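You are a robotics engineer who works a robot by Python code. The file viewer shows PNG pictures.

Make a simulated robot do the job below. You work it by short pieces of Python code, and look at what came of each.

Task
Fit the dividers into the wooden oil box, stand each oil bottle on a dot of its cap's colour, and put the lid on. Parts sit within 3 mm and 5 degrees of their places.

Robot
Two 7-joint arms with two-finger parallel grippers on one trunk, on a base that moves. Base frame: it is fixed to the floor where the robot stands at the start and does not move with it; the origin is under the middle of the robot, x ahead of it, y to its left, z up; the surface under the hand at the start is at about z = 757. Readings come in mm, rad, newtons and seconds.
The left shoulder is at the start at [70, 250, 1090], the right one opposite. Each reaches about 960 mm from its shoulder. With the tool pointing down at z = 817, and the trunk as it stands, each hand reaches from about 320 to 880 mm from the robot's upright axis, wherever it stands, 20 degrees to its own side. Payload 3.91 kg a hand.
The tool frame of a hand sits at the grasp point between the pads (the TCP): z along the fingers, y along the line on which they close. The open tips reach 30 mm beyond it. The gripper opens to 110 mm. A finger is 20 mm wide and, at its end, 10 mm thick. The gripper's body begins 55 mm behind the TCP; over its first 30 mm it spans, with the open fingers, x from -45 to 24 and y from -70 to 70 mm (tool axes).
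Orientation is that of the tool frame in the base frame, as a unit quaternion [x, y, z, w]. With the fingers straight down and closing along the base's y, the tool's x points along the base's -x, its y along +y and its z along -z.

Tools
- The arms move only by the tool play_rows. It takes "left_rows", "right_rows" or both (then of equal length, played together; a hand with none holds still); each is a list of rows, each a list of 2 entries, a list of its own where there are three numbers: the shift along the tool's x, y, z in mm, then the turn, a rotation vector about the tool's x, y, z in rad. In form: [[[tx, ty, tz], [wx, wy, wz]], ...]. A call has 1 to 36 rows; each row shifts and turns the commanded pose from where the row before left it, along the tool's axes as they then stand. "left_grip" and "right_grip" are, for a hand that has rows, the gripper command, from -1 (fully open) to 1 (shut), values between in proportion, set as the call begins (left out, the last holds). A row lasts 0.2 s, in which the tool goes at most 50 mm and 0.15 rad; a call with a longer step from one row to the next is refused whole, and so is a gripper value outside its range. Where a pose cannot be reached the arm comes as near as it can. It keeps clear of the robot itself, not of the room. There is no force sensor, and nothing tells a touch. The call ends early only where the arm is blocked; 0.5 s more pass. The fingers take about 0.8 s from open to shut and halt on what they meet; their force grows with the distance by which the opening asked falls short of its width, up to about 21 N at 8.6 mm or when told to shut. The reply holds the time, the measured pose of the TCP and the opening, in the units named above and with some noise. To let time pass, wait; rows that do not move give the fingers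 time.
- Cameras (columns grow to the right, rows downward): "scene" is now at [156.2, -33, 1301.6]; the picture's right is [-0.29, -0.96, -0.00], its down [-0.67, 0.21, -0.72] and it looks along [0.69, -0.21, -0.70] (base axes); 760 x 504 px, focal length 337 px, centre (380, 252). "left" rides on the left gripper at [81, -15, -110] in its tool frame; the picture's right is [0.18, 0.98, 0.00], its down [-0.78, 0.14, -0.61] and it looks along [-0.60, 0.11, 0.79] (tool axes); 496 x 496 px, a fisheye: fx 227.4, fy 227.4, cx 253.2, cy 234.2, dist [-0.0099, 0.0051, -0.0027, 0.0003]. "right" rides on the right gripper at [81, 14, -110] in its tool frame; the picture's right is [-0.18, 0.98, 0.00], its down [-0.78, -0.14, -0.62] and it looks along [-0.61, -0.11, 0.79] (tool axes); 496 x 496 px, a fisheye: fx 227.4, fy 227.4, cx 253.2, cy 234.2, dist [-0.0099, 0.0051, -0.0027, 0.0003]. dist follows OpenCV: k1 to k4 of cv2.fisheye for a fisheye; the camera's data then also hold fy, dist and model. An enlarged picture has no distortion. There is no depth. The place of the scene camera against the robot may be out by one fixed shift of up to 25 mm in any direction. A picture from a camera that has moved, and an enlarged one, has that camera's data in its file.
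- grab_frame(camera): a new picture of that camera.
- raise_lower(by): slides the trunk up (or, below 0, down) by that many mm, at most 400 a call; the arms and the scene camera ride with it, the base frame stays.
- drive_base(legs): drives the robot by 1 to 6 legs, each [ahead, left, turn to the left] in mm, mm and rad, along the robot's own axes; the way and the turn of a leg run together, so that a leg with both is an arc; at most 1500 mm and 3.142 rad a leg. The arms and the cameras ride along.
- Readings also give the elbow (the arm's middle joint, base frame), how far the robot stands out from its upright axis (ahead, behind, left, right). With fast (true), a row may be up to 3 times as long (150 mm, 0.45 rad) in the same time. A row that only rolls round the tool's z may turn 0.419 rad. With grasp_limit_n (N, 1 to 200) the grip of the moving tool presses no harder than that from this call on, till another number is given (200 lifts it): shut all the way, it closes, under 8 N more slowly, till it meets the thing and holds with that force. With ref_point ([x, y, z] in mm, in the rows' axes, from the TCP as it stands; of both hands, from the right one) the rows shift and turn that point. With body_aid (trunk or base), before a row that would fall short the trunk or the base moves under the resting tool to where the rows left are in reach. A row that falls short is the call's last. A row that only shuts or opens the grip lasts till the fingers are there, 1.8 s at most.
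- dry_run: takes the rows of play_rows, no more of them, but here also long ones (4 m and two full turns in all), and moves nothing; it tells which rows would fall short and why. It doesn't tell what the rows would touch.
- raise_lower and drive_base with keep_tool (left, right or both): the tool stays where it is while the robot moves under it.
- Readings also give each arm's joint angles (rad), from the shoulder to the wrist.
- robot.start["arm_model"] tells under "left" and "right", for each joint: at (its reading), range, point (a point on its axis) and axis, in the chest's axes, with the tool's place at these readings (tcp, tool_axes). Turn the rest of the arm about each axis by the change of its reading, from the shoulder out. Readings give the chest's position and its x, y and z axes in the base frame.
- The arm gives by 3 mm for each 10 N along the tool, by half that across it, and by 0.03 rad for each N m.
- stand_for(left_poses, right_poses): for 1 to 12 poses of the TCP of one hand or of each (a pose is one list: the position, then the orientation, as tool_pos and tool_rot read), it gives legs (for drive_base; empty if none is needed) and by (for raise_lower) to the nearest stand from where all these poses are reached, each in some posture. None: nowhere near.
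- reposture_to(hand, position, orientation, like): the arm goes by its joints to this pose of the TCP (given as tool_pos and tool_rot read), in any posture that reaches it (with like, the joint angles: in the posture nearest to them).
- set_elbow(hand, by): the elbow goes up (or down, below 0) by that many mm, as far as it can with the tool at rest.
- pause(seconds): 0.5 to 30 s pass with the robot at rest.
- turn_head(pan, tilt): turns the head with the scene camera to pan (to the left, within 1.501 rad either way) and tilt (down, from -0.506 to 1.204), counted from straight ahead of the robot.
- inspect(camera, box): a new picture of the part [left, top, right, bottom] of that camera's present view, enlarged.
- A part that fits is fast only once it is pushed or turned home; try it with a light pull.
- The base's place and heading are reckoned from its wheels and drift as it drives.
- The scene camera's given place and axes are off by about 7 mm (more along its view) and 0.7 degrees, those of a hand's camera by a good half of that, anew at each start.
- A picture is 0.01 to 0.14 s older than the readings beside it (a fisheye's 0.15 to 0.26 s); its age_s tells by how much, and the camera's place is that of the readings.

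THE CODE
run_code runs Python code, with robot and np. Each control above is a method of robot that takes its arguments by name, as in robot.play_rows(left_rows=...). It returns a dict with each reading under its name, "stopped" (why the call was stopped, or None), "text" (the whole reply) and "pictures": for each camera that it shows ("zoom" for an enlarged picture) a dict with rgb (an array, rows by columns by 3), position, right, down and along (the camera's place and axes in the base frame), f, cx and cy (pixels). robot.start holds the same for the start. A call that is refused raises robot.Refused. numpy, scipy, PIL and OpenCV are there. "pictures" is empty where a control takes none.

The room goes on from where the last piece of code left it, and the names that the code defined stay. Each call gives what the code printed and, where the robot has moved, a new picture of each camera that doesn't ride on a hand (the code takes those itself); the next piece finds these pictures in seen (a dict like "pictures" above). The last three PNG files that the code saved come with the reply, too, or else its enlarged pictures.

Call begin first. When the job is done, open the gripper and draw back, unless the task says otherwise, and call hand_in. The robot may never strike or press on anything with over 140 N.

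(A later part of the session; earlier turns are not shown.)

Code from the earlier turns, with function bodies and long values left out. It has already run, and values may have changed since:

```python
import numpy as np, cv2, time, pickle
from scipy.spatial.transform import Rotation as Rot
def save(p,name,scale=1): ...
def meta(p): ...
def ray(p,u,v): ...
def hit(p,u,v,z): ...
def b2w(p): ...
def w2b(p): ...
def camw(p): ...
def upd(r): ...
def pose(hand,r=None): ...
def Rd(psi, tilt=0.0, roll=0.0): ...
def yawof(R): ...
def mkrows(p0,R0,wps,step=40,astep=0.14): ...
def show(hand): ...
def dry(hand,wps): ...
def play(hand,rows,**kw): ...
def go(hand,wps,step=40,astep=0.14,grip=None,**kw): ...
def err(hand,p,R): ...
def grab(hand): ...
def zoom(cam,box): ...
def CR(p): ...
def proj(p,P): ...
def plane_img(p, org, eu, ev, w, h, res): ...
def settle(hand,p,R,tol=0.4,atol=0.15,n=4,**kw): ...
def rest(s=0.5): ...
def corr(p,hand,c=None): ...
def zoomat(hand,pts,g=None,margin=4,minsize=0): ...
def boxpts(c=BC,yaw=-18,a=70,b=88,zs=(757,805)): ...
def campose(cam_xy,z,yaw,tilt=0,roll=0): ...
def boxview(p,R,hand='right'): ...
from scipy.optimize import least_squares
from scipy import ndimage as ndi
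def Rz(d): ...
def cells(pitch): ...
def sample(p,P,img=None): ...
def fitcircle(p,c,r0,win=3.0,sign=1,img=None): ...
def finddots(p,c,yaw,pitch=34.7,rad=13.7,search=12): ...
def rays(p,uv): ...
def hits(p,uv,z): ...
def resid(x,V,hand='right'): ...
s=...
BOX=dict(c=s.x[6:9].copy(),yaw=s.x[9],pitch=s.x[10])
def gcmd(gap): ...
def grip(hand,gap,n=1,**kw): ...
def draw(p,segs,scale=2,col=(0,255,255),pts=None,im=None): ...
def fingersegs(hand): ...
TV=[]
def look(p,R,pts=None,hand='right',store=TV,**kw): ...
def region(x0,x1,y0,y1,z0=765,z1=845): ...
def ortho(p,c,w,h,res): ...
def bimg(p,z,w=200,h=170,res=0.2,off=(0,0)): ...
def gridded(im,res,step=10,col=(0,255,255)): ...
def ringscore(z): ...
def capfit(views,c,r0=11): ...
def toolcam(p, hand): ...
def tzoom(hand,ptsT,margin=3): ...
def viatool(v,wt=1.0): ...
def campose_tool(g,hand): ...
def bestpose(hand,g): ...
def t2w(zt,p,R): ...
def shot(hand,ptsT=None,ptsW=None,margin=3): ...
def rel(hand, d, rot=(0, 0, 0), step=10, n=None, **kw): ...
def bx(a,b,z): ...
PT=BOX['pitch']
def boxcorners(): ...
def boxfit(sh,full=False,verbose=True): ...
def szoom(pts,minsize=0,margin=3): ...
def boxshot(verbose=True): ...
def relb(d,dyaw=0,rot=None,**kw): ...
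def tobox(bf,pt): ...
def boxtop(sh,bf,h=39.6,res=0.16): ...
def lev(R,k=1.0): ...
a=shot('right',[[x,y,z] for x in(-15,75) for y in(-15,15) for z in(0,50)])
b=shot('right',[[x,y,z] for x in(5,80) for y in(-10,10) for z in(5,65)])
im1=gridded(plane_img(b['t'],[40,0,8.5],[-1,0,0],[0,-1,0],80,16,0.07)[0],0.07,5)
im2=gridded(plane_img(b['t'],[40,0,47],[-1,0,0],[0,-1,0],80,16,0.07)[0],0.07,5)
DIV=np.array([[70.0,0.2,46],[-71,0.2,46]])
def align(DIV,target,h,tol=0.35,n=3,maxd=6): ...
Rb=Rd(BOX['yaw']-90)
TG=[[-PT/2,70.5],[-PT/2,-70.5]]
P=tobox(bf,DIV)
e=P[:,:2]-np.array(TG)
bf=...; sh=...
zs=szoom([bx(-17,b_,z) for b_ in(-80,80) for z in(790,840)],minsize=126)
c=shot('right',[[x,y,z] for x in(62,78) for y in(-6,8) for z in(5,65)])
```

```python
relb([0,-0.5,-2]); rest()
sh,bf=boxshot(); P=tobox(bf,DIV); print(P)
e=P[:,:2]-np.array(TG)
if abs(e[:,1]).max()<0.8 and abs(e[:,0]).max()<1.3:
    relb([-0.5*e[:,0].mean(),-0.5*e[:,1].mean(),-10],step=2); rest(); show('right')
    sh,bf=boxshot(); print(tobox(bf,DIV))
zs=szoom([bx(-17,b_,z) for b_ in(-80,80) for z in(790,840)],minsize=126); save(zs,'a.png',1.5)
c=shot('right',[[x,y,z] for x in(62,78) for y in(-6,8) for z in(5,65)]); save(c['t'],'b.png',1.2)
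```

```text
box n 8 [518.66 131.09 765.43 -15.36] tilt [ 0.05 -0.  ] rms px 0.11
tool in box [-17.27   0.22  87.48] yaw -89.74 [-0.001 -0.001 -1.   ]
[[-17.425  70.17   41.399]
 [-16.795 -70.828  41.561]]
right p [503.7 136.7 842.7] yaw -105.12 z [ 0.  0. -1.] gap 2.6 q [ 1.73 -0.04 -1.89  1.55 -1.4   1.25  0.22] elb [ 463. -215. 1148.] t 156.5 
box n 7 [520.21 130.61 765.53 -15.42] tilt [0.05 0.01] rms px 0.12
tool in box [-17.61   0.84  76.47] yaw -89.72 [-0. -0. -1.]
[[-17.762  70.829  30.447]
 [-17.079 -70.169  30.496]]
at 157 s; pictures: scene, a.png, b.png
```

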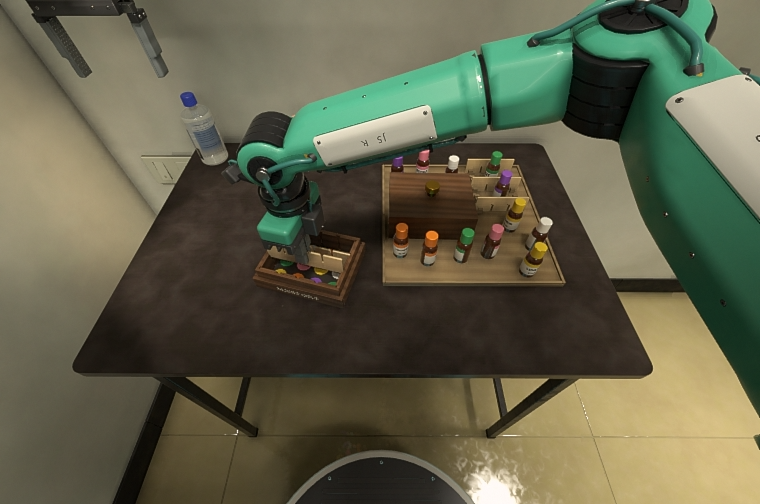

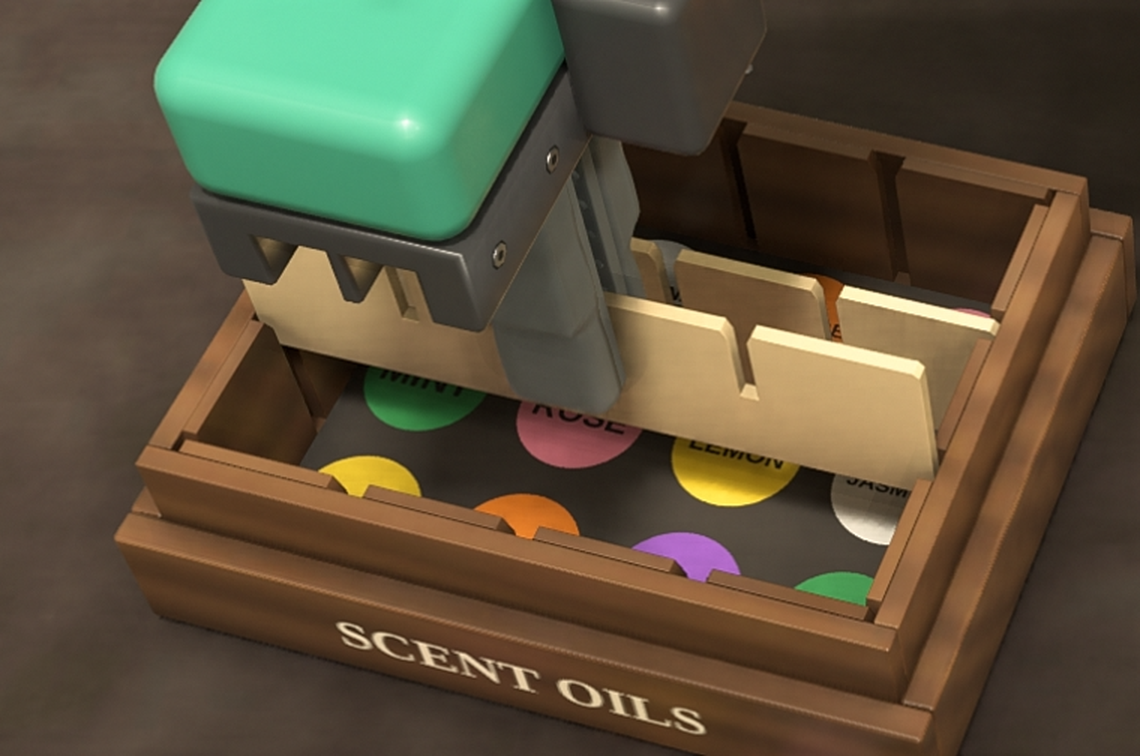

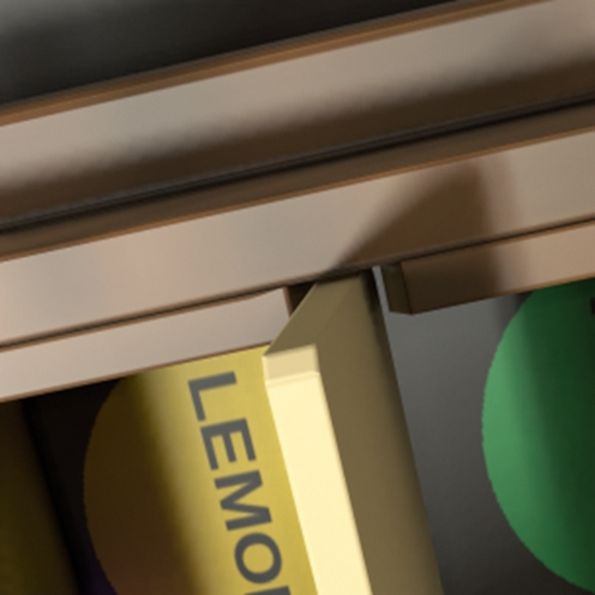

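```python
relb([0,-0.3,-27],step=4); rest(); sh,bf=boxshot(); P=tobox(bf,DIV); print(P)
relb([0,0,-P[:,2].mean()-2],step=2); rest(); show('right'); sh,bf=boxshot(); P=tobox(bf,DIV); print(P)
c=shot('right',[[x,y,z] for x in(62,78) for y in(-6,8) for z in(5,65)]); save(c['t'],'c.png',1.0)
if P[:,2].mean()<1.0:
    grip('right',14,n=2); rel('right',[0,0,30],step=8); rel('right',[0,0,60],step=25); rest(); show('right')
    sh,bf=boxshot(); save(boxtop(sh,bf),'b.png')
zs=szoom([bx(0,b_,z) for b_ in(-80,80) for z in(770,820)],minsize=126); save(zs,'a.png',1.5)
```

```text
box n 9 [518.97 131.66 765.02 -15.3 ] tilt [0.07 0.02] rms px 0.14
tool in box [-18.1    0.95  50.2 ] yaw -89.88 [ 0.  0. -1.]
[[-18.033  70.97    4.223]
 [-17.739 -70.03    4.169]]
right p [501.9 136.4 811.9] yaw -105.12 z [ 0.002 -0.001 -1.   ] gap 2.6 q [ 1.68 -0.04 -1.92  1.53 -1.44  1.22  0.23] elb [ 467. -209. 1126.] t 160.3 
box n 9 [518.93 130.82 765.76 -15.32] tilt [0.08 0.01] rms px 0.12
tool in box [-17.95   0.57  46.01] yaw -89.84 [ 0.    -0.001 -1.   ]
[[-17.931  70.511  -0.079]
 [-17.542 -70.488   0.093]]
right p [500.8 137.5 900. ] yaw -105.12 z [ 0.002 -0.001 -1.   ] gap 13.5 q [ 1.8  -0.02 -1.82  1.56 -1.33  1.33  0.21] elb [ 458. -224. 1175.] t 163.8 
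box n 7 [518.35 131.89 765.55 -15.39] tilt [ 0.04 -0.01] rms px 0.13
tool in box [-18.37   0.43 134.22] yaw -89.79 [ 0.001 -0.002 -1.   ]
at 164 s; pictures: scene, c.png, b.png, a.png
```

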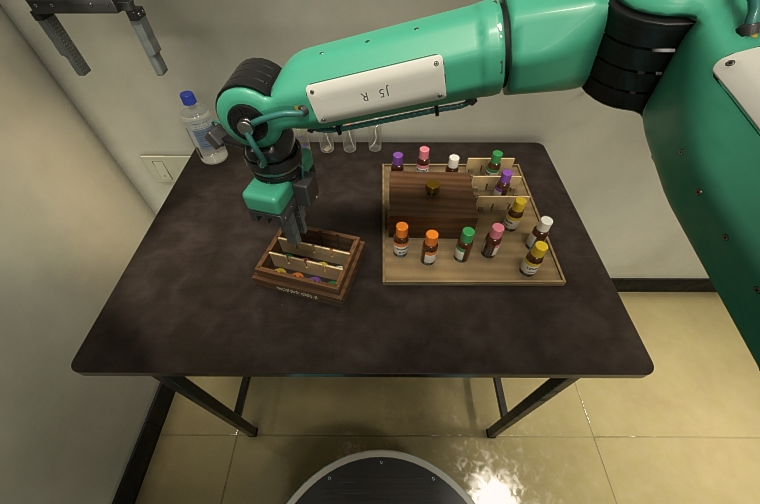

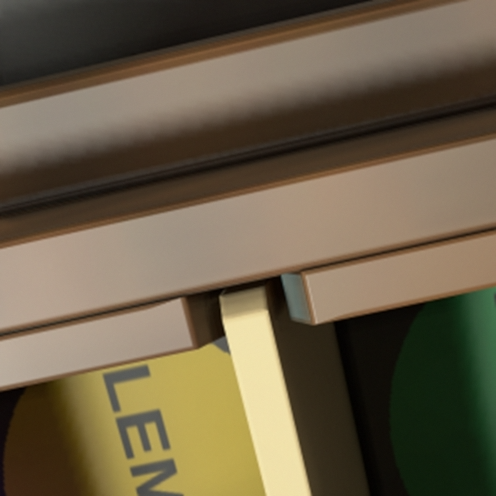

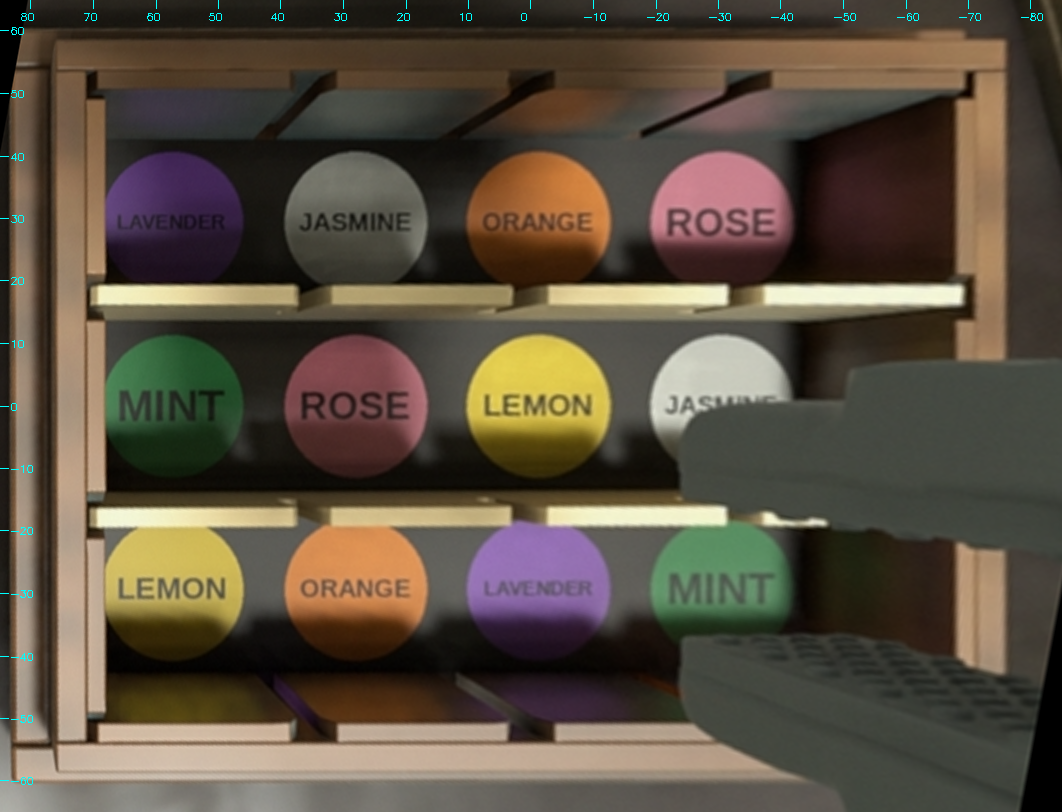

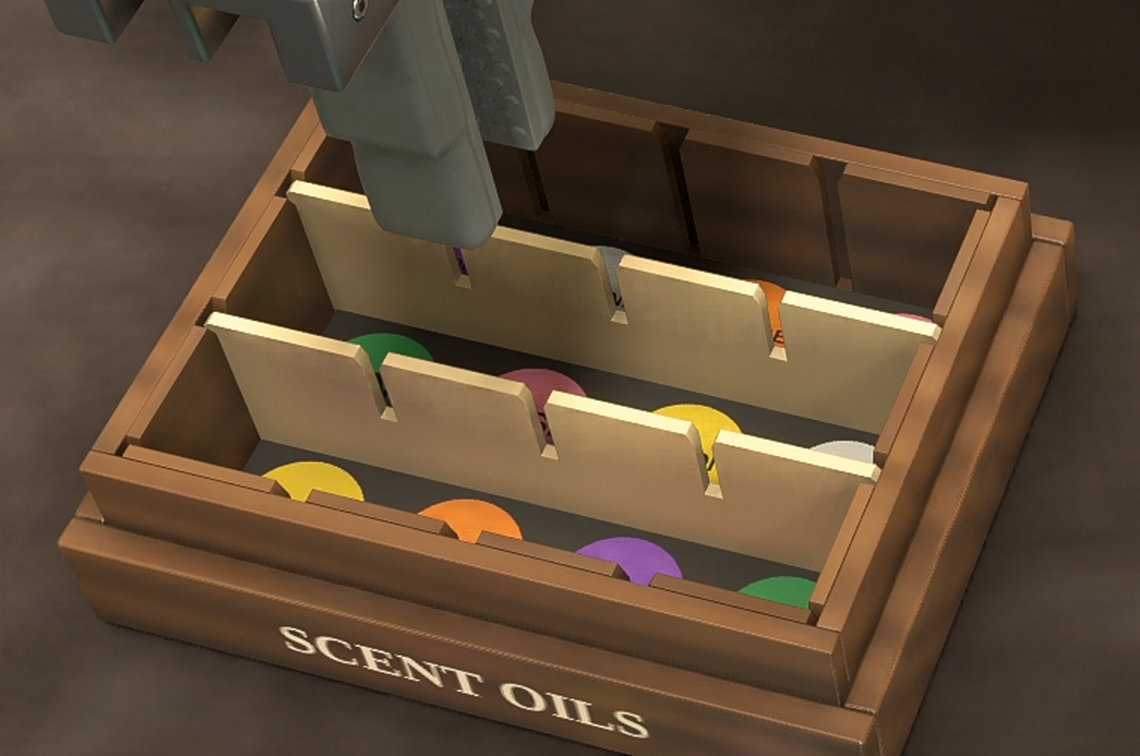

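```python
def recal(p,old=s.x[:6]):
    q=dict(p); R=CR(p)@Rot.from_rotvec(-old[3:]).as_matrix(); q['position']=p['position']-R@old[:3]; q['right'],q['down'],q['along']=R.T
    return corr(q,'right')
TZ=[recal(z_) for v in TV for z_ in v['z']]; TG_=[recal(v['g']) for v in TV]
def capfit(p,c,r0=10.6,search=8):
    img=p['rgb'].astype(np.float32); c=np.array(c,float)
    ang=np.linspace(0,2*np.pi,72,endpoint=False); dirs=np.stack([np.cos(ang),np.sin(ang),0*ang],1)
    res=0.25; W_=2*(search+r0+3); im,P=plane_img(p,c,[1,0,0],[0,1,0],W_,W_,res); im=ndi.gaussian_filter(im.astype(np.float32),(1.2,1.2,0))
    gy,gx=np.gradient(im,axis=(0,1)); n=im.shape[0]; best=None
    k=int(search/res); acc=np.zeros((2*k+1,2*k+1)); c0=n//2
    for d in dirs:
        g=np.minimum(np.linalg.norm(gx*d[0]+gy*d[1],axis=2),12); ox,oy=int(round(d[0]*r0/res)),int(round(d[1]*r0/res))
        acc+=g[c0+oy-k:c0+oy+k+1,c0+ox-k:c0+ox+k+1]
    iy,ix=np.unravel_index(acc.argmax(),acc.shape); c=P[c0+iy-k,c0+ix-k].copy()
    for w in(1.5,1.0):
        rs=np.arange(r0-w,r0+w+.01,0.1); v=np.nan_to_num(sample(p,c+dirs[:,None]*rs[None,:,None],img))
        gr=np.linalg.norm(ndi.gaussian_filter1d(v,2.5,axis=1,order=1,mode='nearest'),axis=2)
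        kk=gr.argmax(1); st=gr.max(1); ok=(st>0.25*np.percentile(st,80))&(kk>0)&(kk<len(rs)-1)
        if ok.sum()<15: return None
        pts=(c+dirs*rs[kk][:,None])[ok,:2]
        s_=least_squares(lambda x:np.linalg.norm(pts-x[:2],axis=1)-x[2],[c[0],c[1],r0],loss='cauchy',f_scale=0.15)
        c[:2]=s_.x[:2]; r0=s_.x[2]
    return c,r0,int((abs(s_.fun)<0.3).sum())
BOT={'orange1':(553,-32),'orange2':(533,-86),'green1':(541,-153),'pink1':(553,-203),'lemon1':(509,-266),'white1':(568,-292),'lemon2':(625,-259),
     'purple1':(702,-253),'green2':(768,-246),'purple2':(758,-32),'pink2':(778,-90),'white2':(751,-152)}
for n,xy in BOT.items():
    obs=[]
    for p in TZ:
        uv=proj(p,[*xy,836.]); 
        if (np.array([*xy,836.])-p['position'])@p['along']>0 and uv.min()>20 and uv.max()<476:
            f=capfit(p,[*xy,836.])
            if f and f[2]>35: obs.append((p,f))
    print(n,[(f[0][:2].round(1).tolist(),round(f[1],2),f[2],p['position'][:2].round().tolist()) for p,f in obs])
```

```text
orange1 [([551.9, -33.6], np.float64(10.42), 64, [535.0, -88.0])]
orange2 [([533.1, -85.6], np.float64(10.57), 72, [535.0, -88.0])]
green1 [([540.3, -150.0], np.float64(10.21), 57, [535.0, -88.0]), ([540.3, -147.7], np.float64(10.52), 60, [546.0, -261.0])]
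pink1 [([550.4, -202.1], np.float64(10.4), 66, [546.0, -261.0])]
lemon1 [([508.4, -266.7], np.float64(10.4), 65, [546.0, -261.0])]
white1 [([567.8, -293.4], np.float64(10.58), 66, [546.0, -261.0])]
lemon2 [([619.4, -259.6], np.float64(10.48), 67, [546.0, -261.0])]
purple1 [([703.3, -253.1], np.float64(10.42), 59, [546.0, -261.0]), ([703.0, -254.2], np.float64(10.44), 52, [723.0, -274.0]), ([699.2, -253.1], np.float64(9.7), 53, [798.0, -251.0])]
green2 [([766.4, -246.9], np.float64(10.97), 43, [723.0, -274.0]), ([766.5, -247.4], np.float64(10.8), 46, [798.0, -251.0])]
purple2 [([757.1, -32.3], np.float64(10.41), 57, [798.0, -104.0]), ([757.1, -32.3], np.float64(10.41), 63, [798.0, -104.0])]
pink2 [([779.2, -91.7], np.float64(10.71), 48, [798.0, -104.0]), ([779.0, -91.5], np.float64(10.8), 48, [798.0, -104.0])]
white2 [([750.6, -150.3], np.float64(10.58), 64, [723.0, -274.0]), ([748.5, -153.0], np.float64(10.4), 48, [798.0, -104.0]), ([748.5, -153.1], np.float64(10.35), 46, [798.0, -104.0])]
at 164 s; pictures: none, as the robot has not moved
```

```python
R3=Rd(-90); G3=np.array([667.,-280,813.])
go('right',[([600,-100,930],R3),(G3+[0,0,90],R3)],grip=gcmd(14)); rest(); show('right')
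sh=shot('right',ptsW=region(655,805,-190,-305,765,840))
save(gridded(ortho(sh['w'],[730,-248,804],140,170,0.18),0.18),'a.png')
```

```text
right p [ 665.9 -281.7  901.7] yaw -90.20 z [-0.004  0.    -1.   ] gap 13.5 q [ 1.78  0.74 -1.89  1.49 -1.4   1.42 -0.86] elb [ 368. -504. 1148.] t 167.3
at 167 s; pictures: scene, a.png
```

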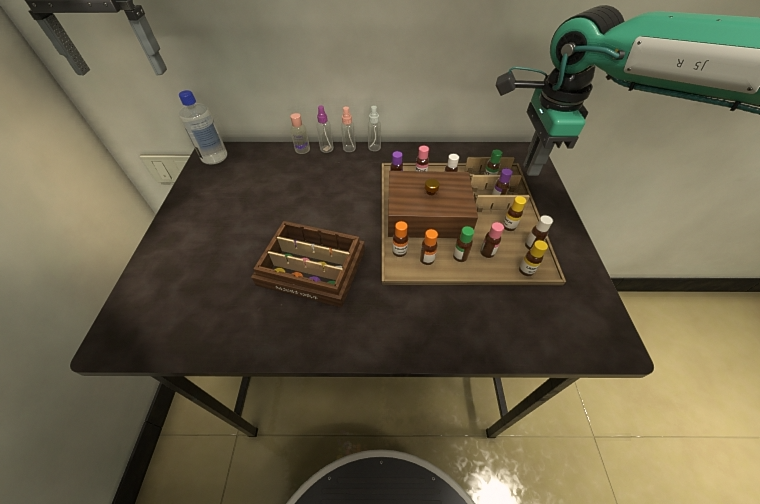

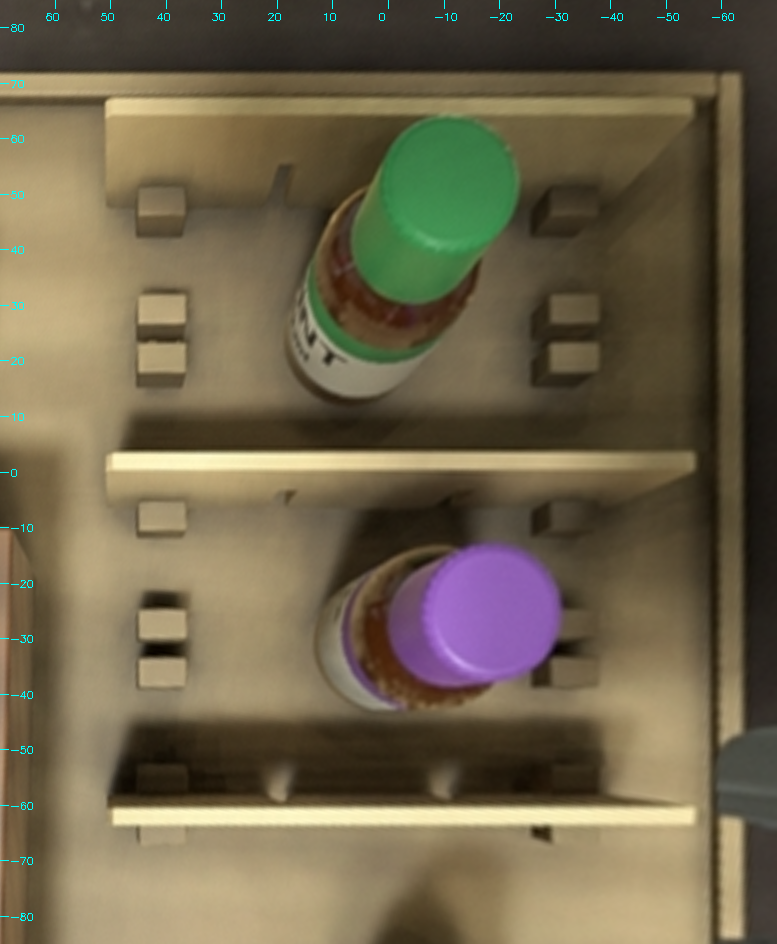

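```python
def hover_short(x,y=-282.5):
    G=np.array([x,y,815.])
    go('right',[(G+[0,0,75],R3),(G+[0,0,36],R3,12)],step=25,grip=gcmd(14)); rest(); show('right')
    sh=shot('right',[[x_,y_,z] for x_ in(-30,92) for y_ in(-15,15) for z in(30,60)]); print(sh['p'],yawof(sh['R']),sh['R'][:,2])
    save(gridded(plane_img(sh['t'],[30,0,sh['p'][2]-804],[-1,0,0],[0,-1,0],140,70,0.12)[0],0.12),'b.png')
    return sh
sh=hover_short(668.1)
```

```text
right p [ 668.6 -283.3  849.9] yaw -90.30 z [ 0.004 -0.    -1.   ] gap 13.5 q [ 1.71  0.73 -1.92  1.48 -1.44  1.33 -0.86] elb [ 378. -502. 1129.] t 169.4 
[ 668.309 -282.464  850.347] -90.24418771541426 [ 0.004 -0.001 -1.   ]
at 169 s; pictures: scene, b.png
```

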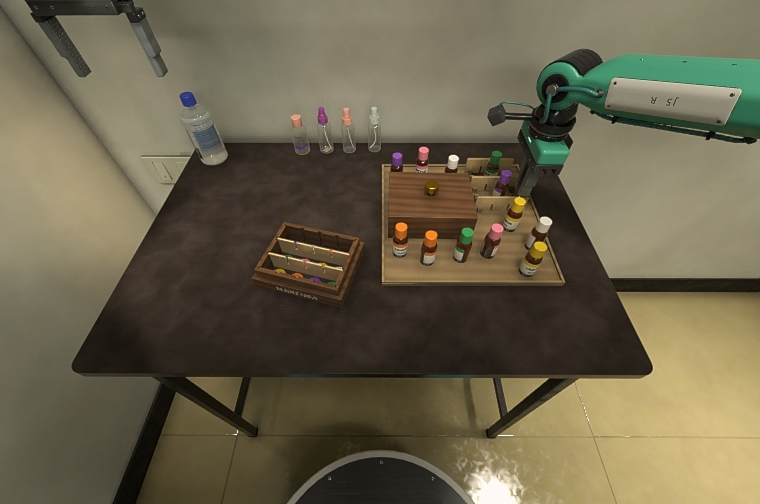

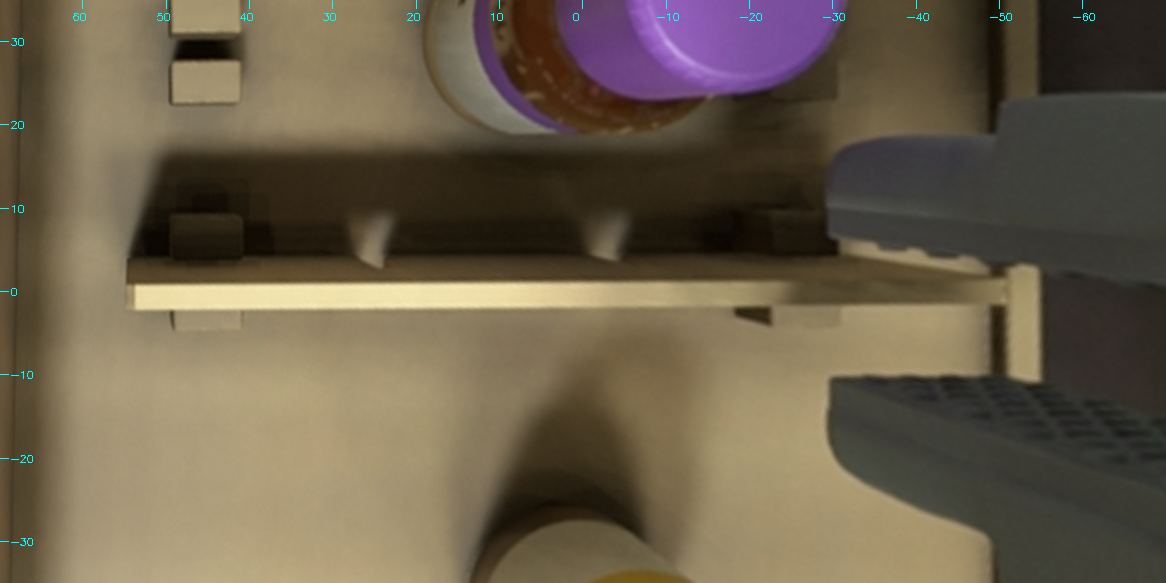

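```python
def pick_short(sh,d=(0,0),dyaw=0):
    rel('right',[d[0],d[1],815-sh['p'][2]],rot=[0,0,dyaw],step=8); show('right')
    grip('right',0,n=2); show('right')
    rel('right',[0,0,20],step=4); rel('right',[0,0,85],step=17); rest(); show('right')
    b=shot('right',[[x,y,z] for x in(10,95) for y in(-10,10) for z in(5,55)])
    im1=gridded(plane_img(b['t'],[50,0,11],[-1,0,0],[0,-1,0],80,16,0.07)[0],0.07,5)
    im2=gridded(plane_img(b['t'],[50,0,49.5],[-1,0,0],[0,-1,0],80,16,0.07)[0],0.07,5)
    im3=gridded(plane_img(b['t'],[50,1.7,30],[-1,0,0],[0,0,1],80,50,0.07)[0],0.07,5)
    save(np.vstack([im1,im2,im3]),'b.png'); return b
b=pick_short(sh,(-0.3,0),0.2)
```

```text
right p [ 669.2 -283.   813.5] yaw -89.79 z [ 0.002 -0.001 -1.   ] gap 13.5 q [ 1.66  0.72 -1.92  1.45 -1.47  1.28 -0.87] elb [ 381. -498. 1111.] t 171.0 
right p [ 669.1 -282.8  813.6] yaw -89.79 z [-0.001 -0.002 -1.   ] gap 2.2 q [ 1.66  0.72 -1.92  1.45 -1.47  1.28 -0.87] elb [ 384. -499. 1110.] t 171.7 
right p [ 668.6 -283.2  920. ] yaw -89.79 z [-0.001 -0.002 -1.   ] gap 2.2 q [ 1.81  0.74 -1.88  1.48 -1.38  1.44 -0.87] elb [ 369. -506. 1156.] t 175.3
at 175 s; pictures: scene, b.png
```

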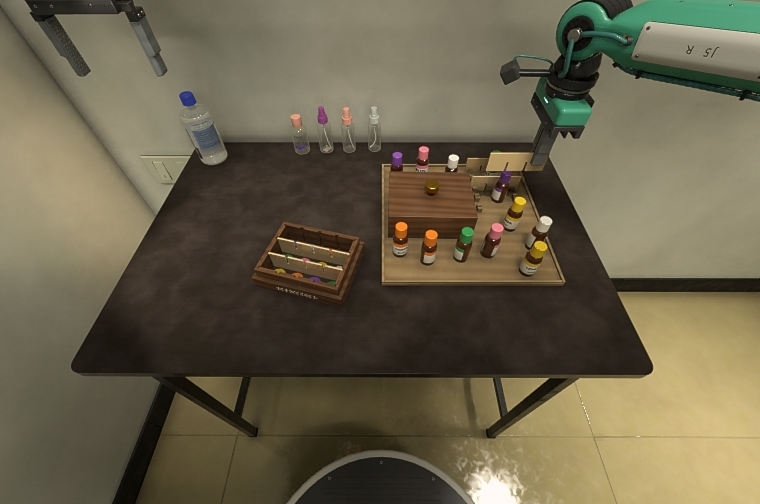

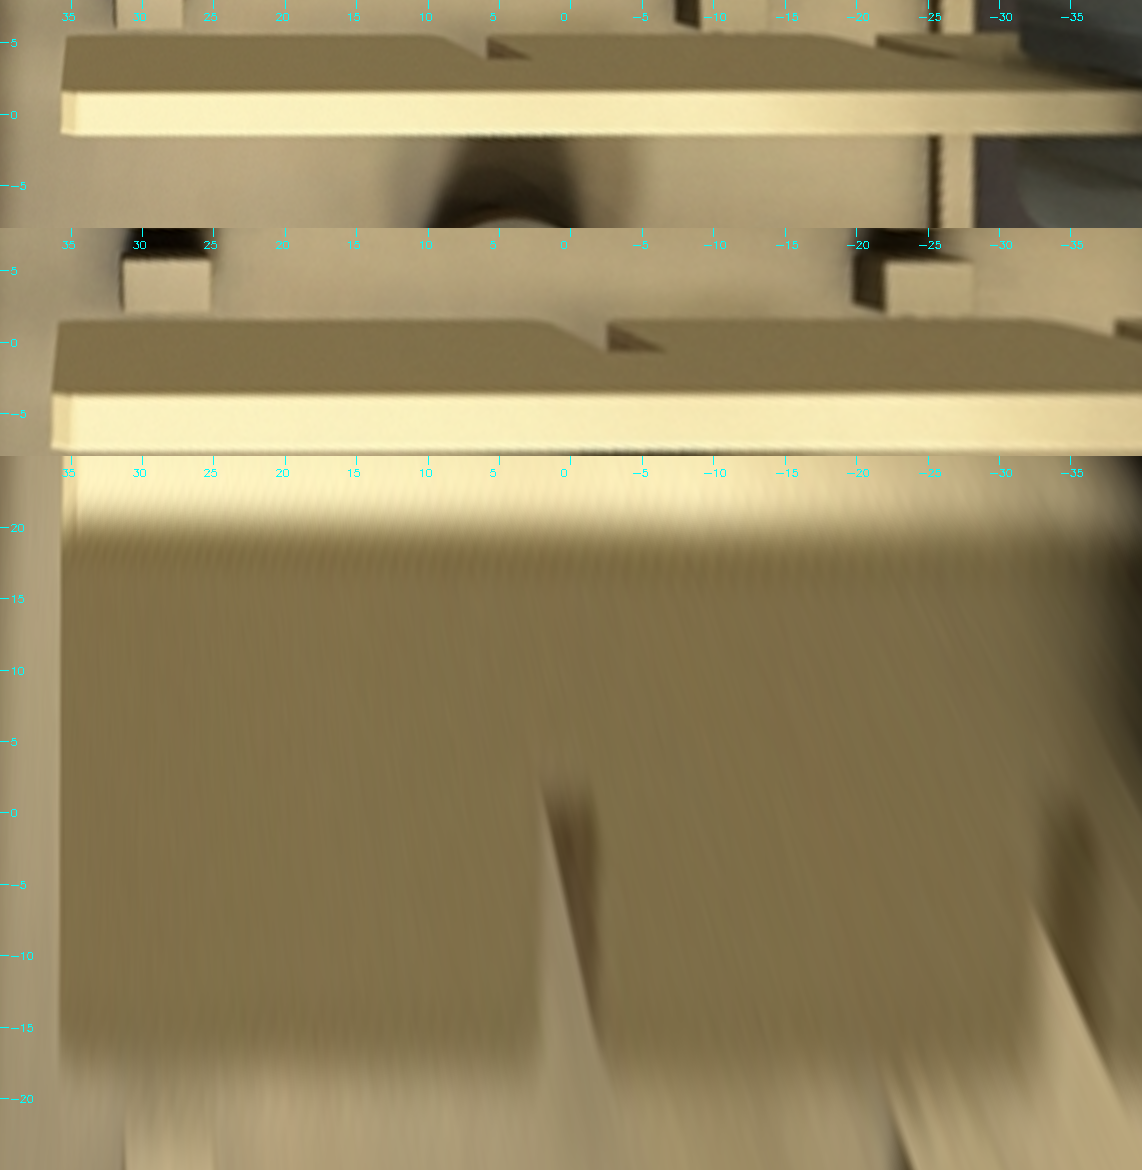

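```python
DIV=np.array([[85.7,0.1,49],[-20.7,0.1,49]])
Rs=Rd(BOX['yaw'])
def carry_short(bpos):
    go('right',[([600,-100,922],Rd(-55)),(bx(32.5,bpos,910),Rs),(bx(32.5,bpos,872),Rs,13)],step=35,astep=0.12); rest(); show('right')
carry_short(PT); TG=[[-53.2,PT],[53.2,PT]]
sh,bf=boxshot(); print(tobox(bf,DIV))
save(boxtop(sh,bf),'b.png')
zs=szoom([bx(a_,b_,z) for a_ in(-55,55) for b_ in(-60,80) for z in(790,850)],minsize=126); save(zs,'a.png',1.5)
```

```text
right p [561.9 158.1 871.8] yaw -15.54 z [ 0.007  0.007 -1.   ] gap 2.2 q [ 1.68 -0.08 -1.78  1.33 -1.42  1.38 -1.49] elb [ 466. -200. 1128.] t 179.7 
box n 6 [520.23 133.77 765.03 -15.32] tilt [0. 0.] rms px 0.08
tool in box [ 33.02  34.67 106.01] yaw -0.21 [ 0.005  0.009 -1.   ]
[[-52.447  35.509  56.619]
 [ 53.952  35.118  57.111]]
at 180 s; pictures: scene, b.png, a.png
```

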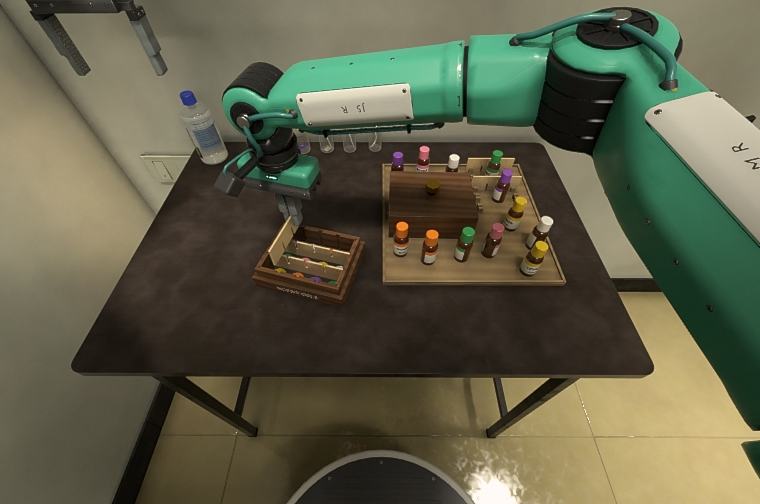

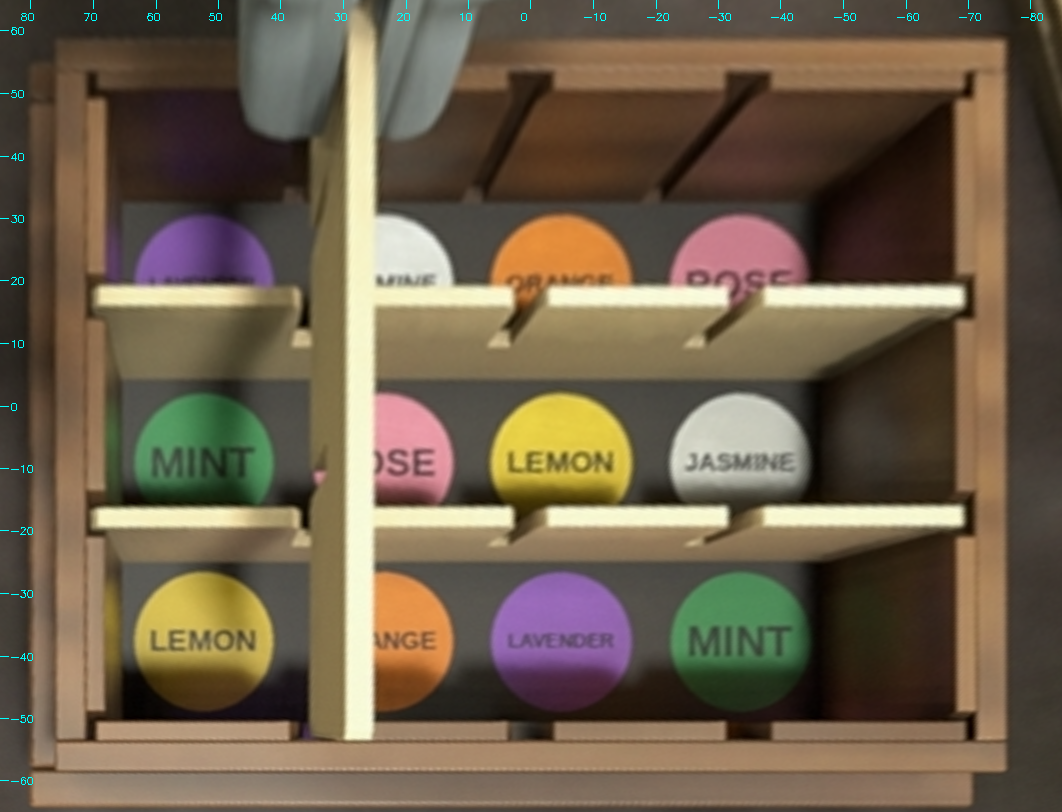

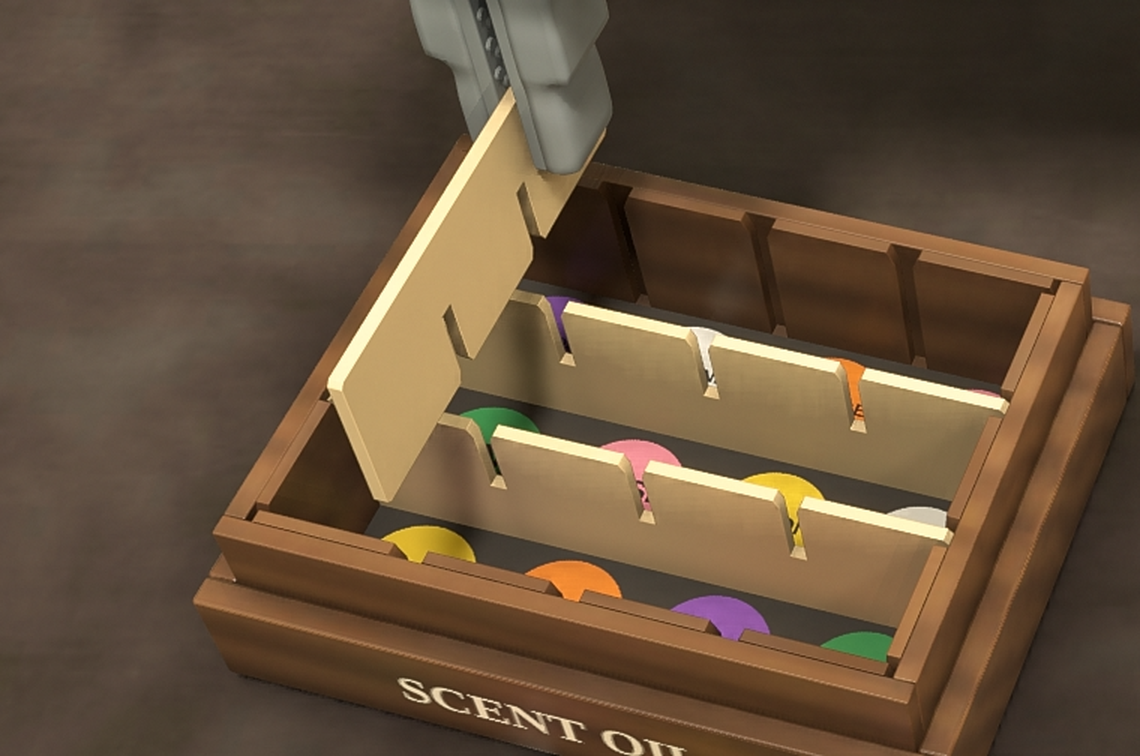

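```python
def align2(DIV,T,h,ax,n=5,tl=0.55,tc=0.9,maxd=6):
    T=np.asarray(T,float)
    for i in range(n+1):
        sh,bf=boxshot(False); P=tobox(bf,DIV); e=P[:,:2]-T; tz=bf['tR'][:,2]
        u=P[0,:2]-P[1,:2]; v=T[0]-T[1]; dy=np.degrees(np.arctan2(u[0]*v[1]-u[1]*v[0],u@v))
        rot=np.array([0,0,dy*0.6 if abs(dy)>0.35 else 0.])
        if np.hypot(*tz[:2])>0.006: rot+=lev(bf['tR'],0.6)
        Pc=bf['tp']+Rot.from_rotvec(np.radians(rot)).apply(P.mean(0)-bf['tp'])
        d=np.r_[T.mean(0)-Pc[:2],h-Pc[2]]
        print('box',bf['c'].round(1),round(bf['yaw'],2),'err',e.round(2).tolist(),'h',P[:,2].round(1),'tz',tz.round(3))
        ok=abs(e[:,ax]).max()<tl and abs(e[:,1-ax]).max()<tc and abs(d[2])<1.5
        if ok or i==n: break
        if np.linalg.norm(d[:2])>maxd: print('too far'); return False,e,P
        d[:2]*=1 if np.linalg.norm(d[:2])>2 else 0.65
        relb(d,rot=rot,step=6); rest()
    return ok,e,P
def enter_short(bpos):
    TG=[[-53.2,bpos],[53.2,bpos]]
    ok,e,P=align2(DIV,TG,43,0)
    if ok:
        relb([-0.4*e[:,0].mean(),-0.4*e[:,1].mean(),31-P[:,2].mean()],step=2); rest(); show('right')
        sh,bf=boxshot(); print(tobox(bf,DIV))
    b=shot('right',[[x,y,z] for x in(10,95) for y in(-10,10) for z in(5,55)])
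    save(gridded(plane_img(b['t'],[50,0,11],[-1,0,0],[0,-1,0],80,24,0.07)[0],0.07,5),'b.png')
    zs=szoom([bx(a_,b_,z) for a_ in(-55,55) for b_ in(-60,80) for z in(790,830)],minsize=126); save(zs,'a.png',1.5)
enter_short(PT)
```

```text
box [520.2 133.8 765. ] -15.32 err [[0.75, 0.67], [0.75, 0.27]] h [56.6 57.1] tz [ 0.005  0.009 -1.   ]
box [518.7 132.3 764.9] -15.35 err [[0.09, -0.14], [0.09, -0.52]] h [43.9 43.6] tz [-0.002 -0.005 -1.   ]
right p [559.8 156.8 845.9] yaw -15.43 z [-0.002 -0.004 -1.   ] gap 2.2 q [ 1.65 -0.09 -1.8   1.31 -1.44  1.36 -1.5 ] elb [ 464. -195. 1116.] t 183.2 
box n 7 [519.69 132.31 765.01 -15.05] tilt [0.01 0.  ] rms px 0.1
tool in box [32.31 34.49 81.06] yaw -0.40 [ 0.    -0.004 -1.   ]
[[-53.374  34.998  32.038]
 [ 53.024  34.262  32.064]]
at 183 s; pictures: scene, b.png, a.png
```

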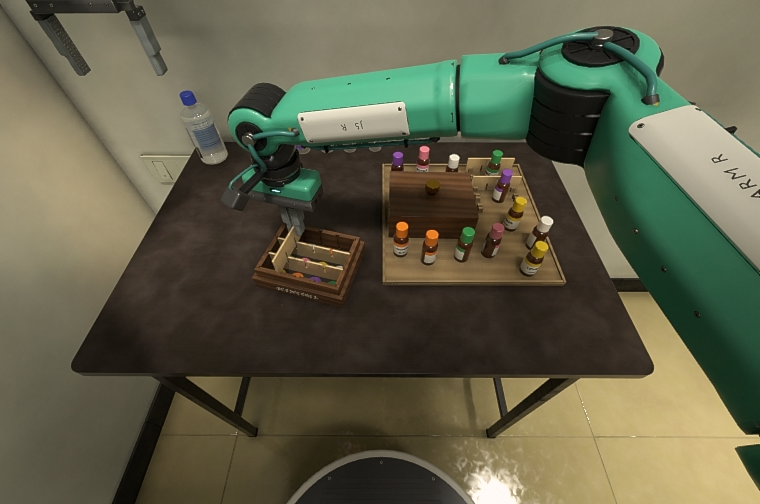

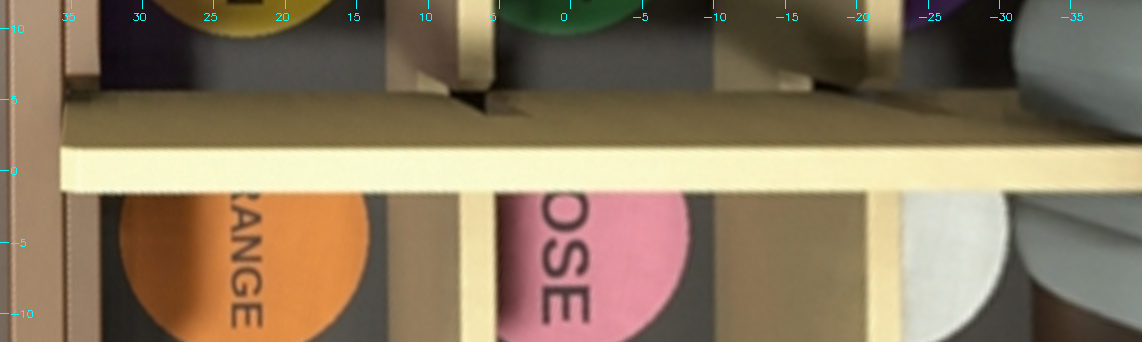

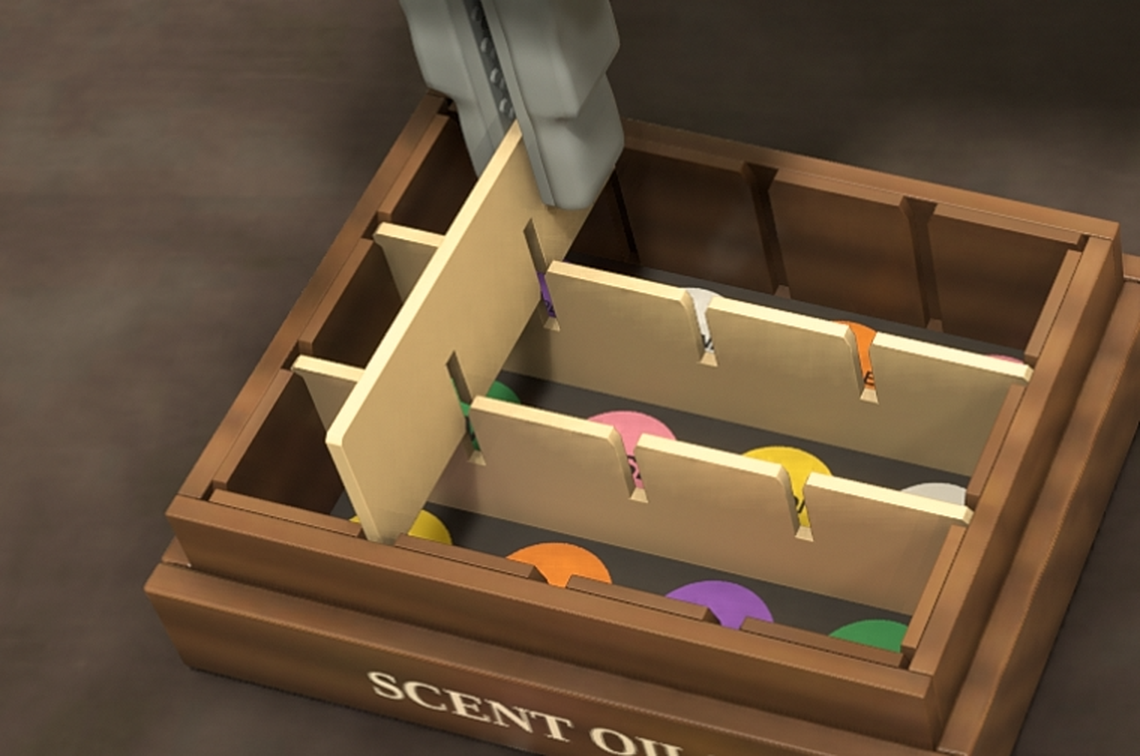

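```python
def down_short(bpos,h):
    sh,bf=boxshot(False); P=tobox(bf,DIV); e=P[:,:2]-np.array([[-53.2,bpos],[53.2,bpos]])
    relb([-0.5*np.clip(e[:,0].mean(),-1,1),-0.5*np.clip(e[:,1].mean(),-1,1),h-P[:,2].mean()],step=2.5); rest(); show('right')
    sh,bf=boxshot(); P=tobox(bf,DIV); print(P)
    b=shot('right',[[x,y,z] for x in(10,95) for y in(-10,10) for z in(5,55)])
    save(gridded(plane_img(b['t'],[50,0,11],[-1,0,0],[0,-1,0],80,24,0.07)[0],0.07,5),'b.png')
    zs=szoom([bx(a_,b_,z) for a_ in(-55,55) for b_ in(-60,80) for z in(790,830)],minsize=126); save(zs,'a.png',1.5)
    return P
P=down_short(PT,13)
```

```text
right p [558.6 157.4 826.2] yaw -15.43 z [-0.004 -0.004 -1.   ] gap 2.2 q [ 1.62 -0.09 -1.82  1.3  -1.45  1.34 -1.5 ] elb [ 463. -194. 1102.] t 185.6 
box n 6 [518.75 132.12 765.03 -15.04] tilt [0. 0.] rms px 0.05
tool in box [32.4  34.72 61.26] yaw -0.50 [-0.001 -0.005 -1.   ]
[[-53.359  35.318  12.363]
 [ 53.037  34.384  12.235]]
at 186 s; pictures: scene, b.png, a.png
```

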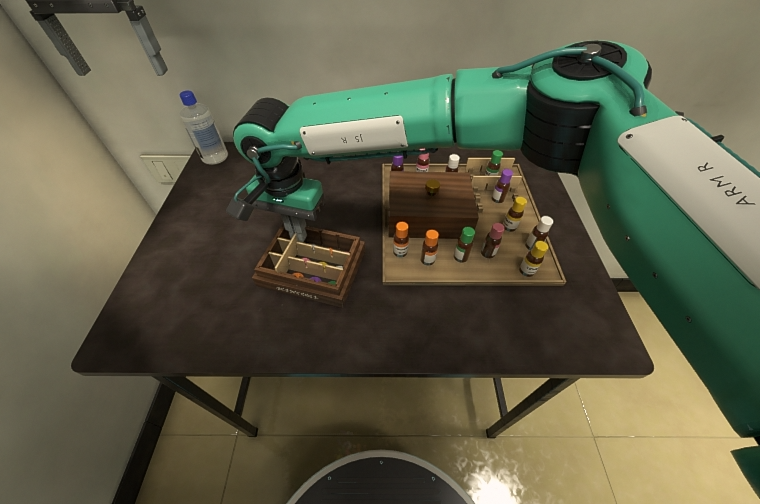

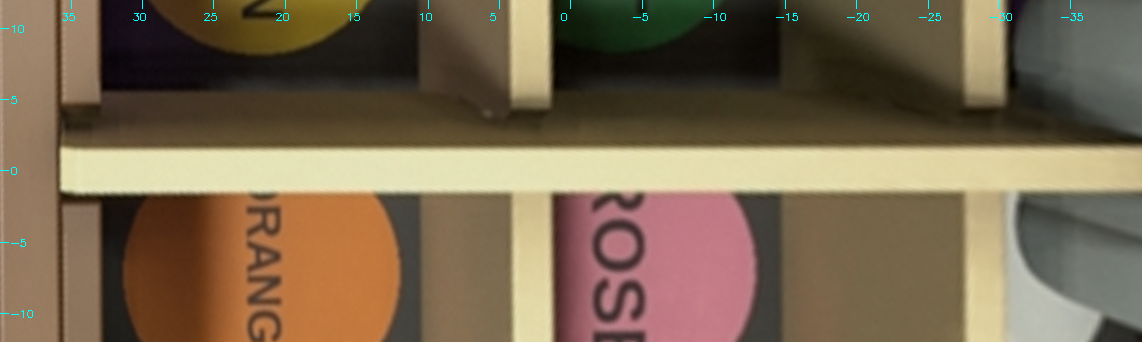

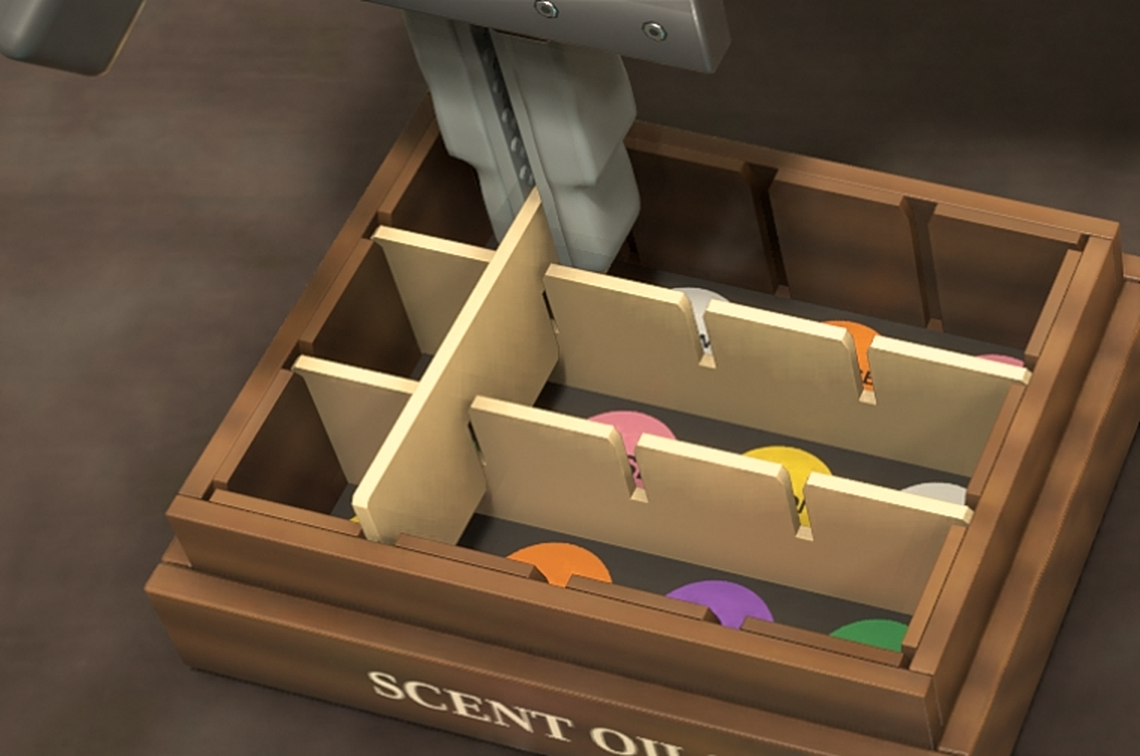

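```python
def finish_short(bpos):
    P=down_short(bpos,-2)
    if P[:,2].mean()<1.5:
        grip('right',12,n=2); rel('right',[0,0,30],step=8); rel('right',[0,0,65],step=25); rest(); show('right')
        sh,bf=boxshot(); save(boxtop(sh,bf),'c.png')
        zs=szoom([bx(0,b_,z) for b_ in(-80,80) for z in(770,820)],minsize=126); save(zs,'a.png',1.5)
finish_short(PT)
```

```text
right p [559.3 157.3 815. ] yaw -15.43 z [-0.004 -0.004 -1.   ] gap 2.2 q [ 1.6  -0.1  -1.83  1.29 -1.47  1.32 -1.5 ] elb [ 466. -193. 1095.] t 187.6 
box n 7 [519.14 131.67 766.3  -15.04] tilt [ 0.01 -0.01] rms px 0.13
tool in box [32.49 34.59 48.28] yaw -0.50 [-0.001 -0.004 -1.   ]
[[-53.266  35.228  -0.619]
 [ 53.13   34.289  -0.749]]
right p [560.8 157.1 907.7] yaw -15.54 z [-0.004 -0.004 -1.   ] gap 12.4 q [ 1.72 -0.08 -1.74  1.32 -1.38  1.44 -1.5 ] elb [ 461. -197. 1144.] t 191.6 
box n 10 [519.6  131.76 765.52 -15.06] tilt [0.01 0.02] rms px 0.1
tool in box [ 32.84  35.03 141.63] yaw -0.45 [-0.002 -0.005 -1.   ]
at 192 s; pictures: scene, b.png, c.png, a.png
```

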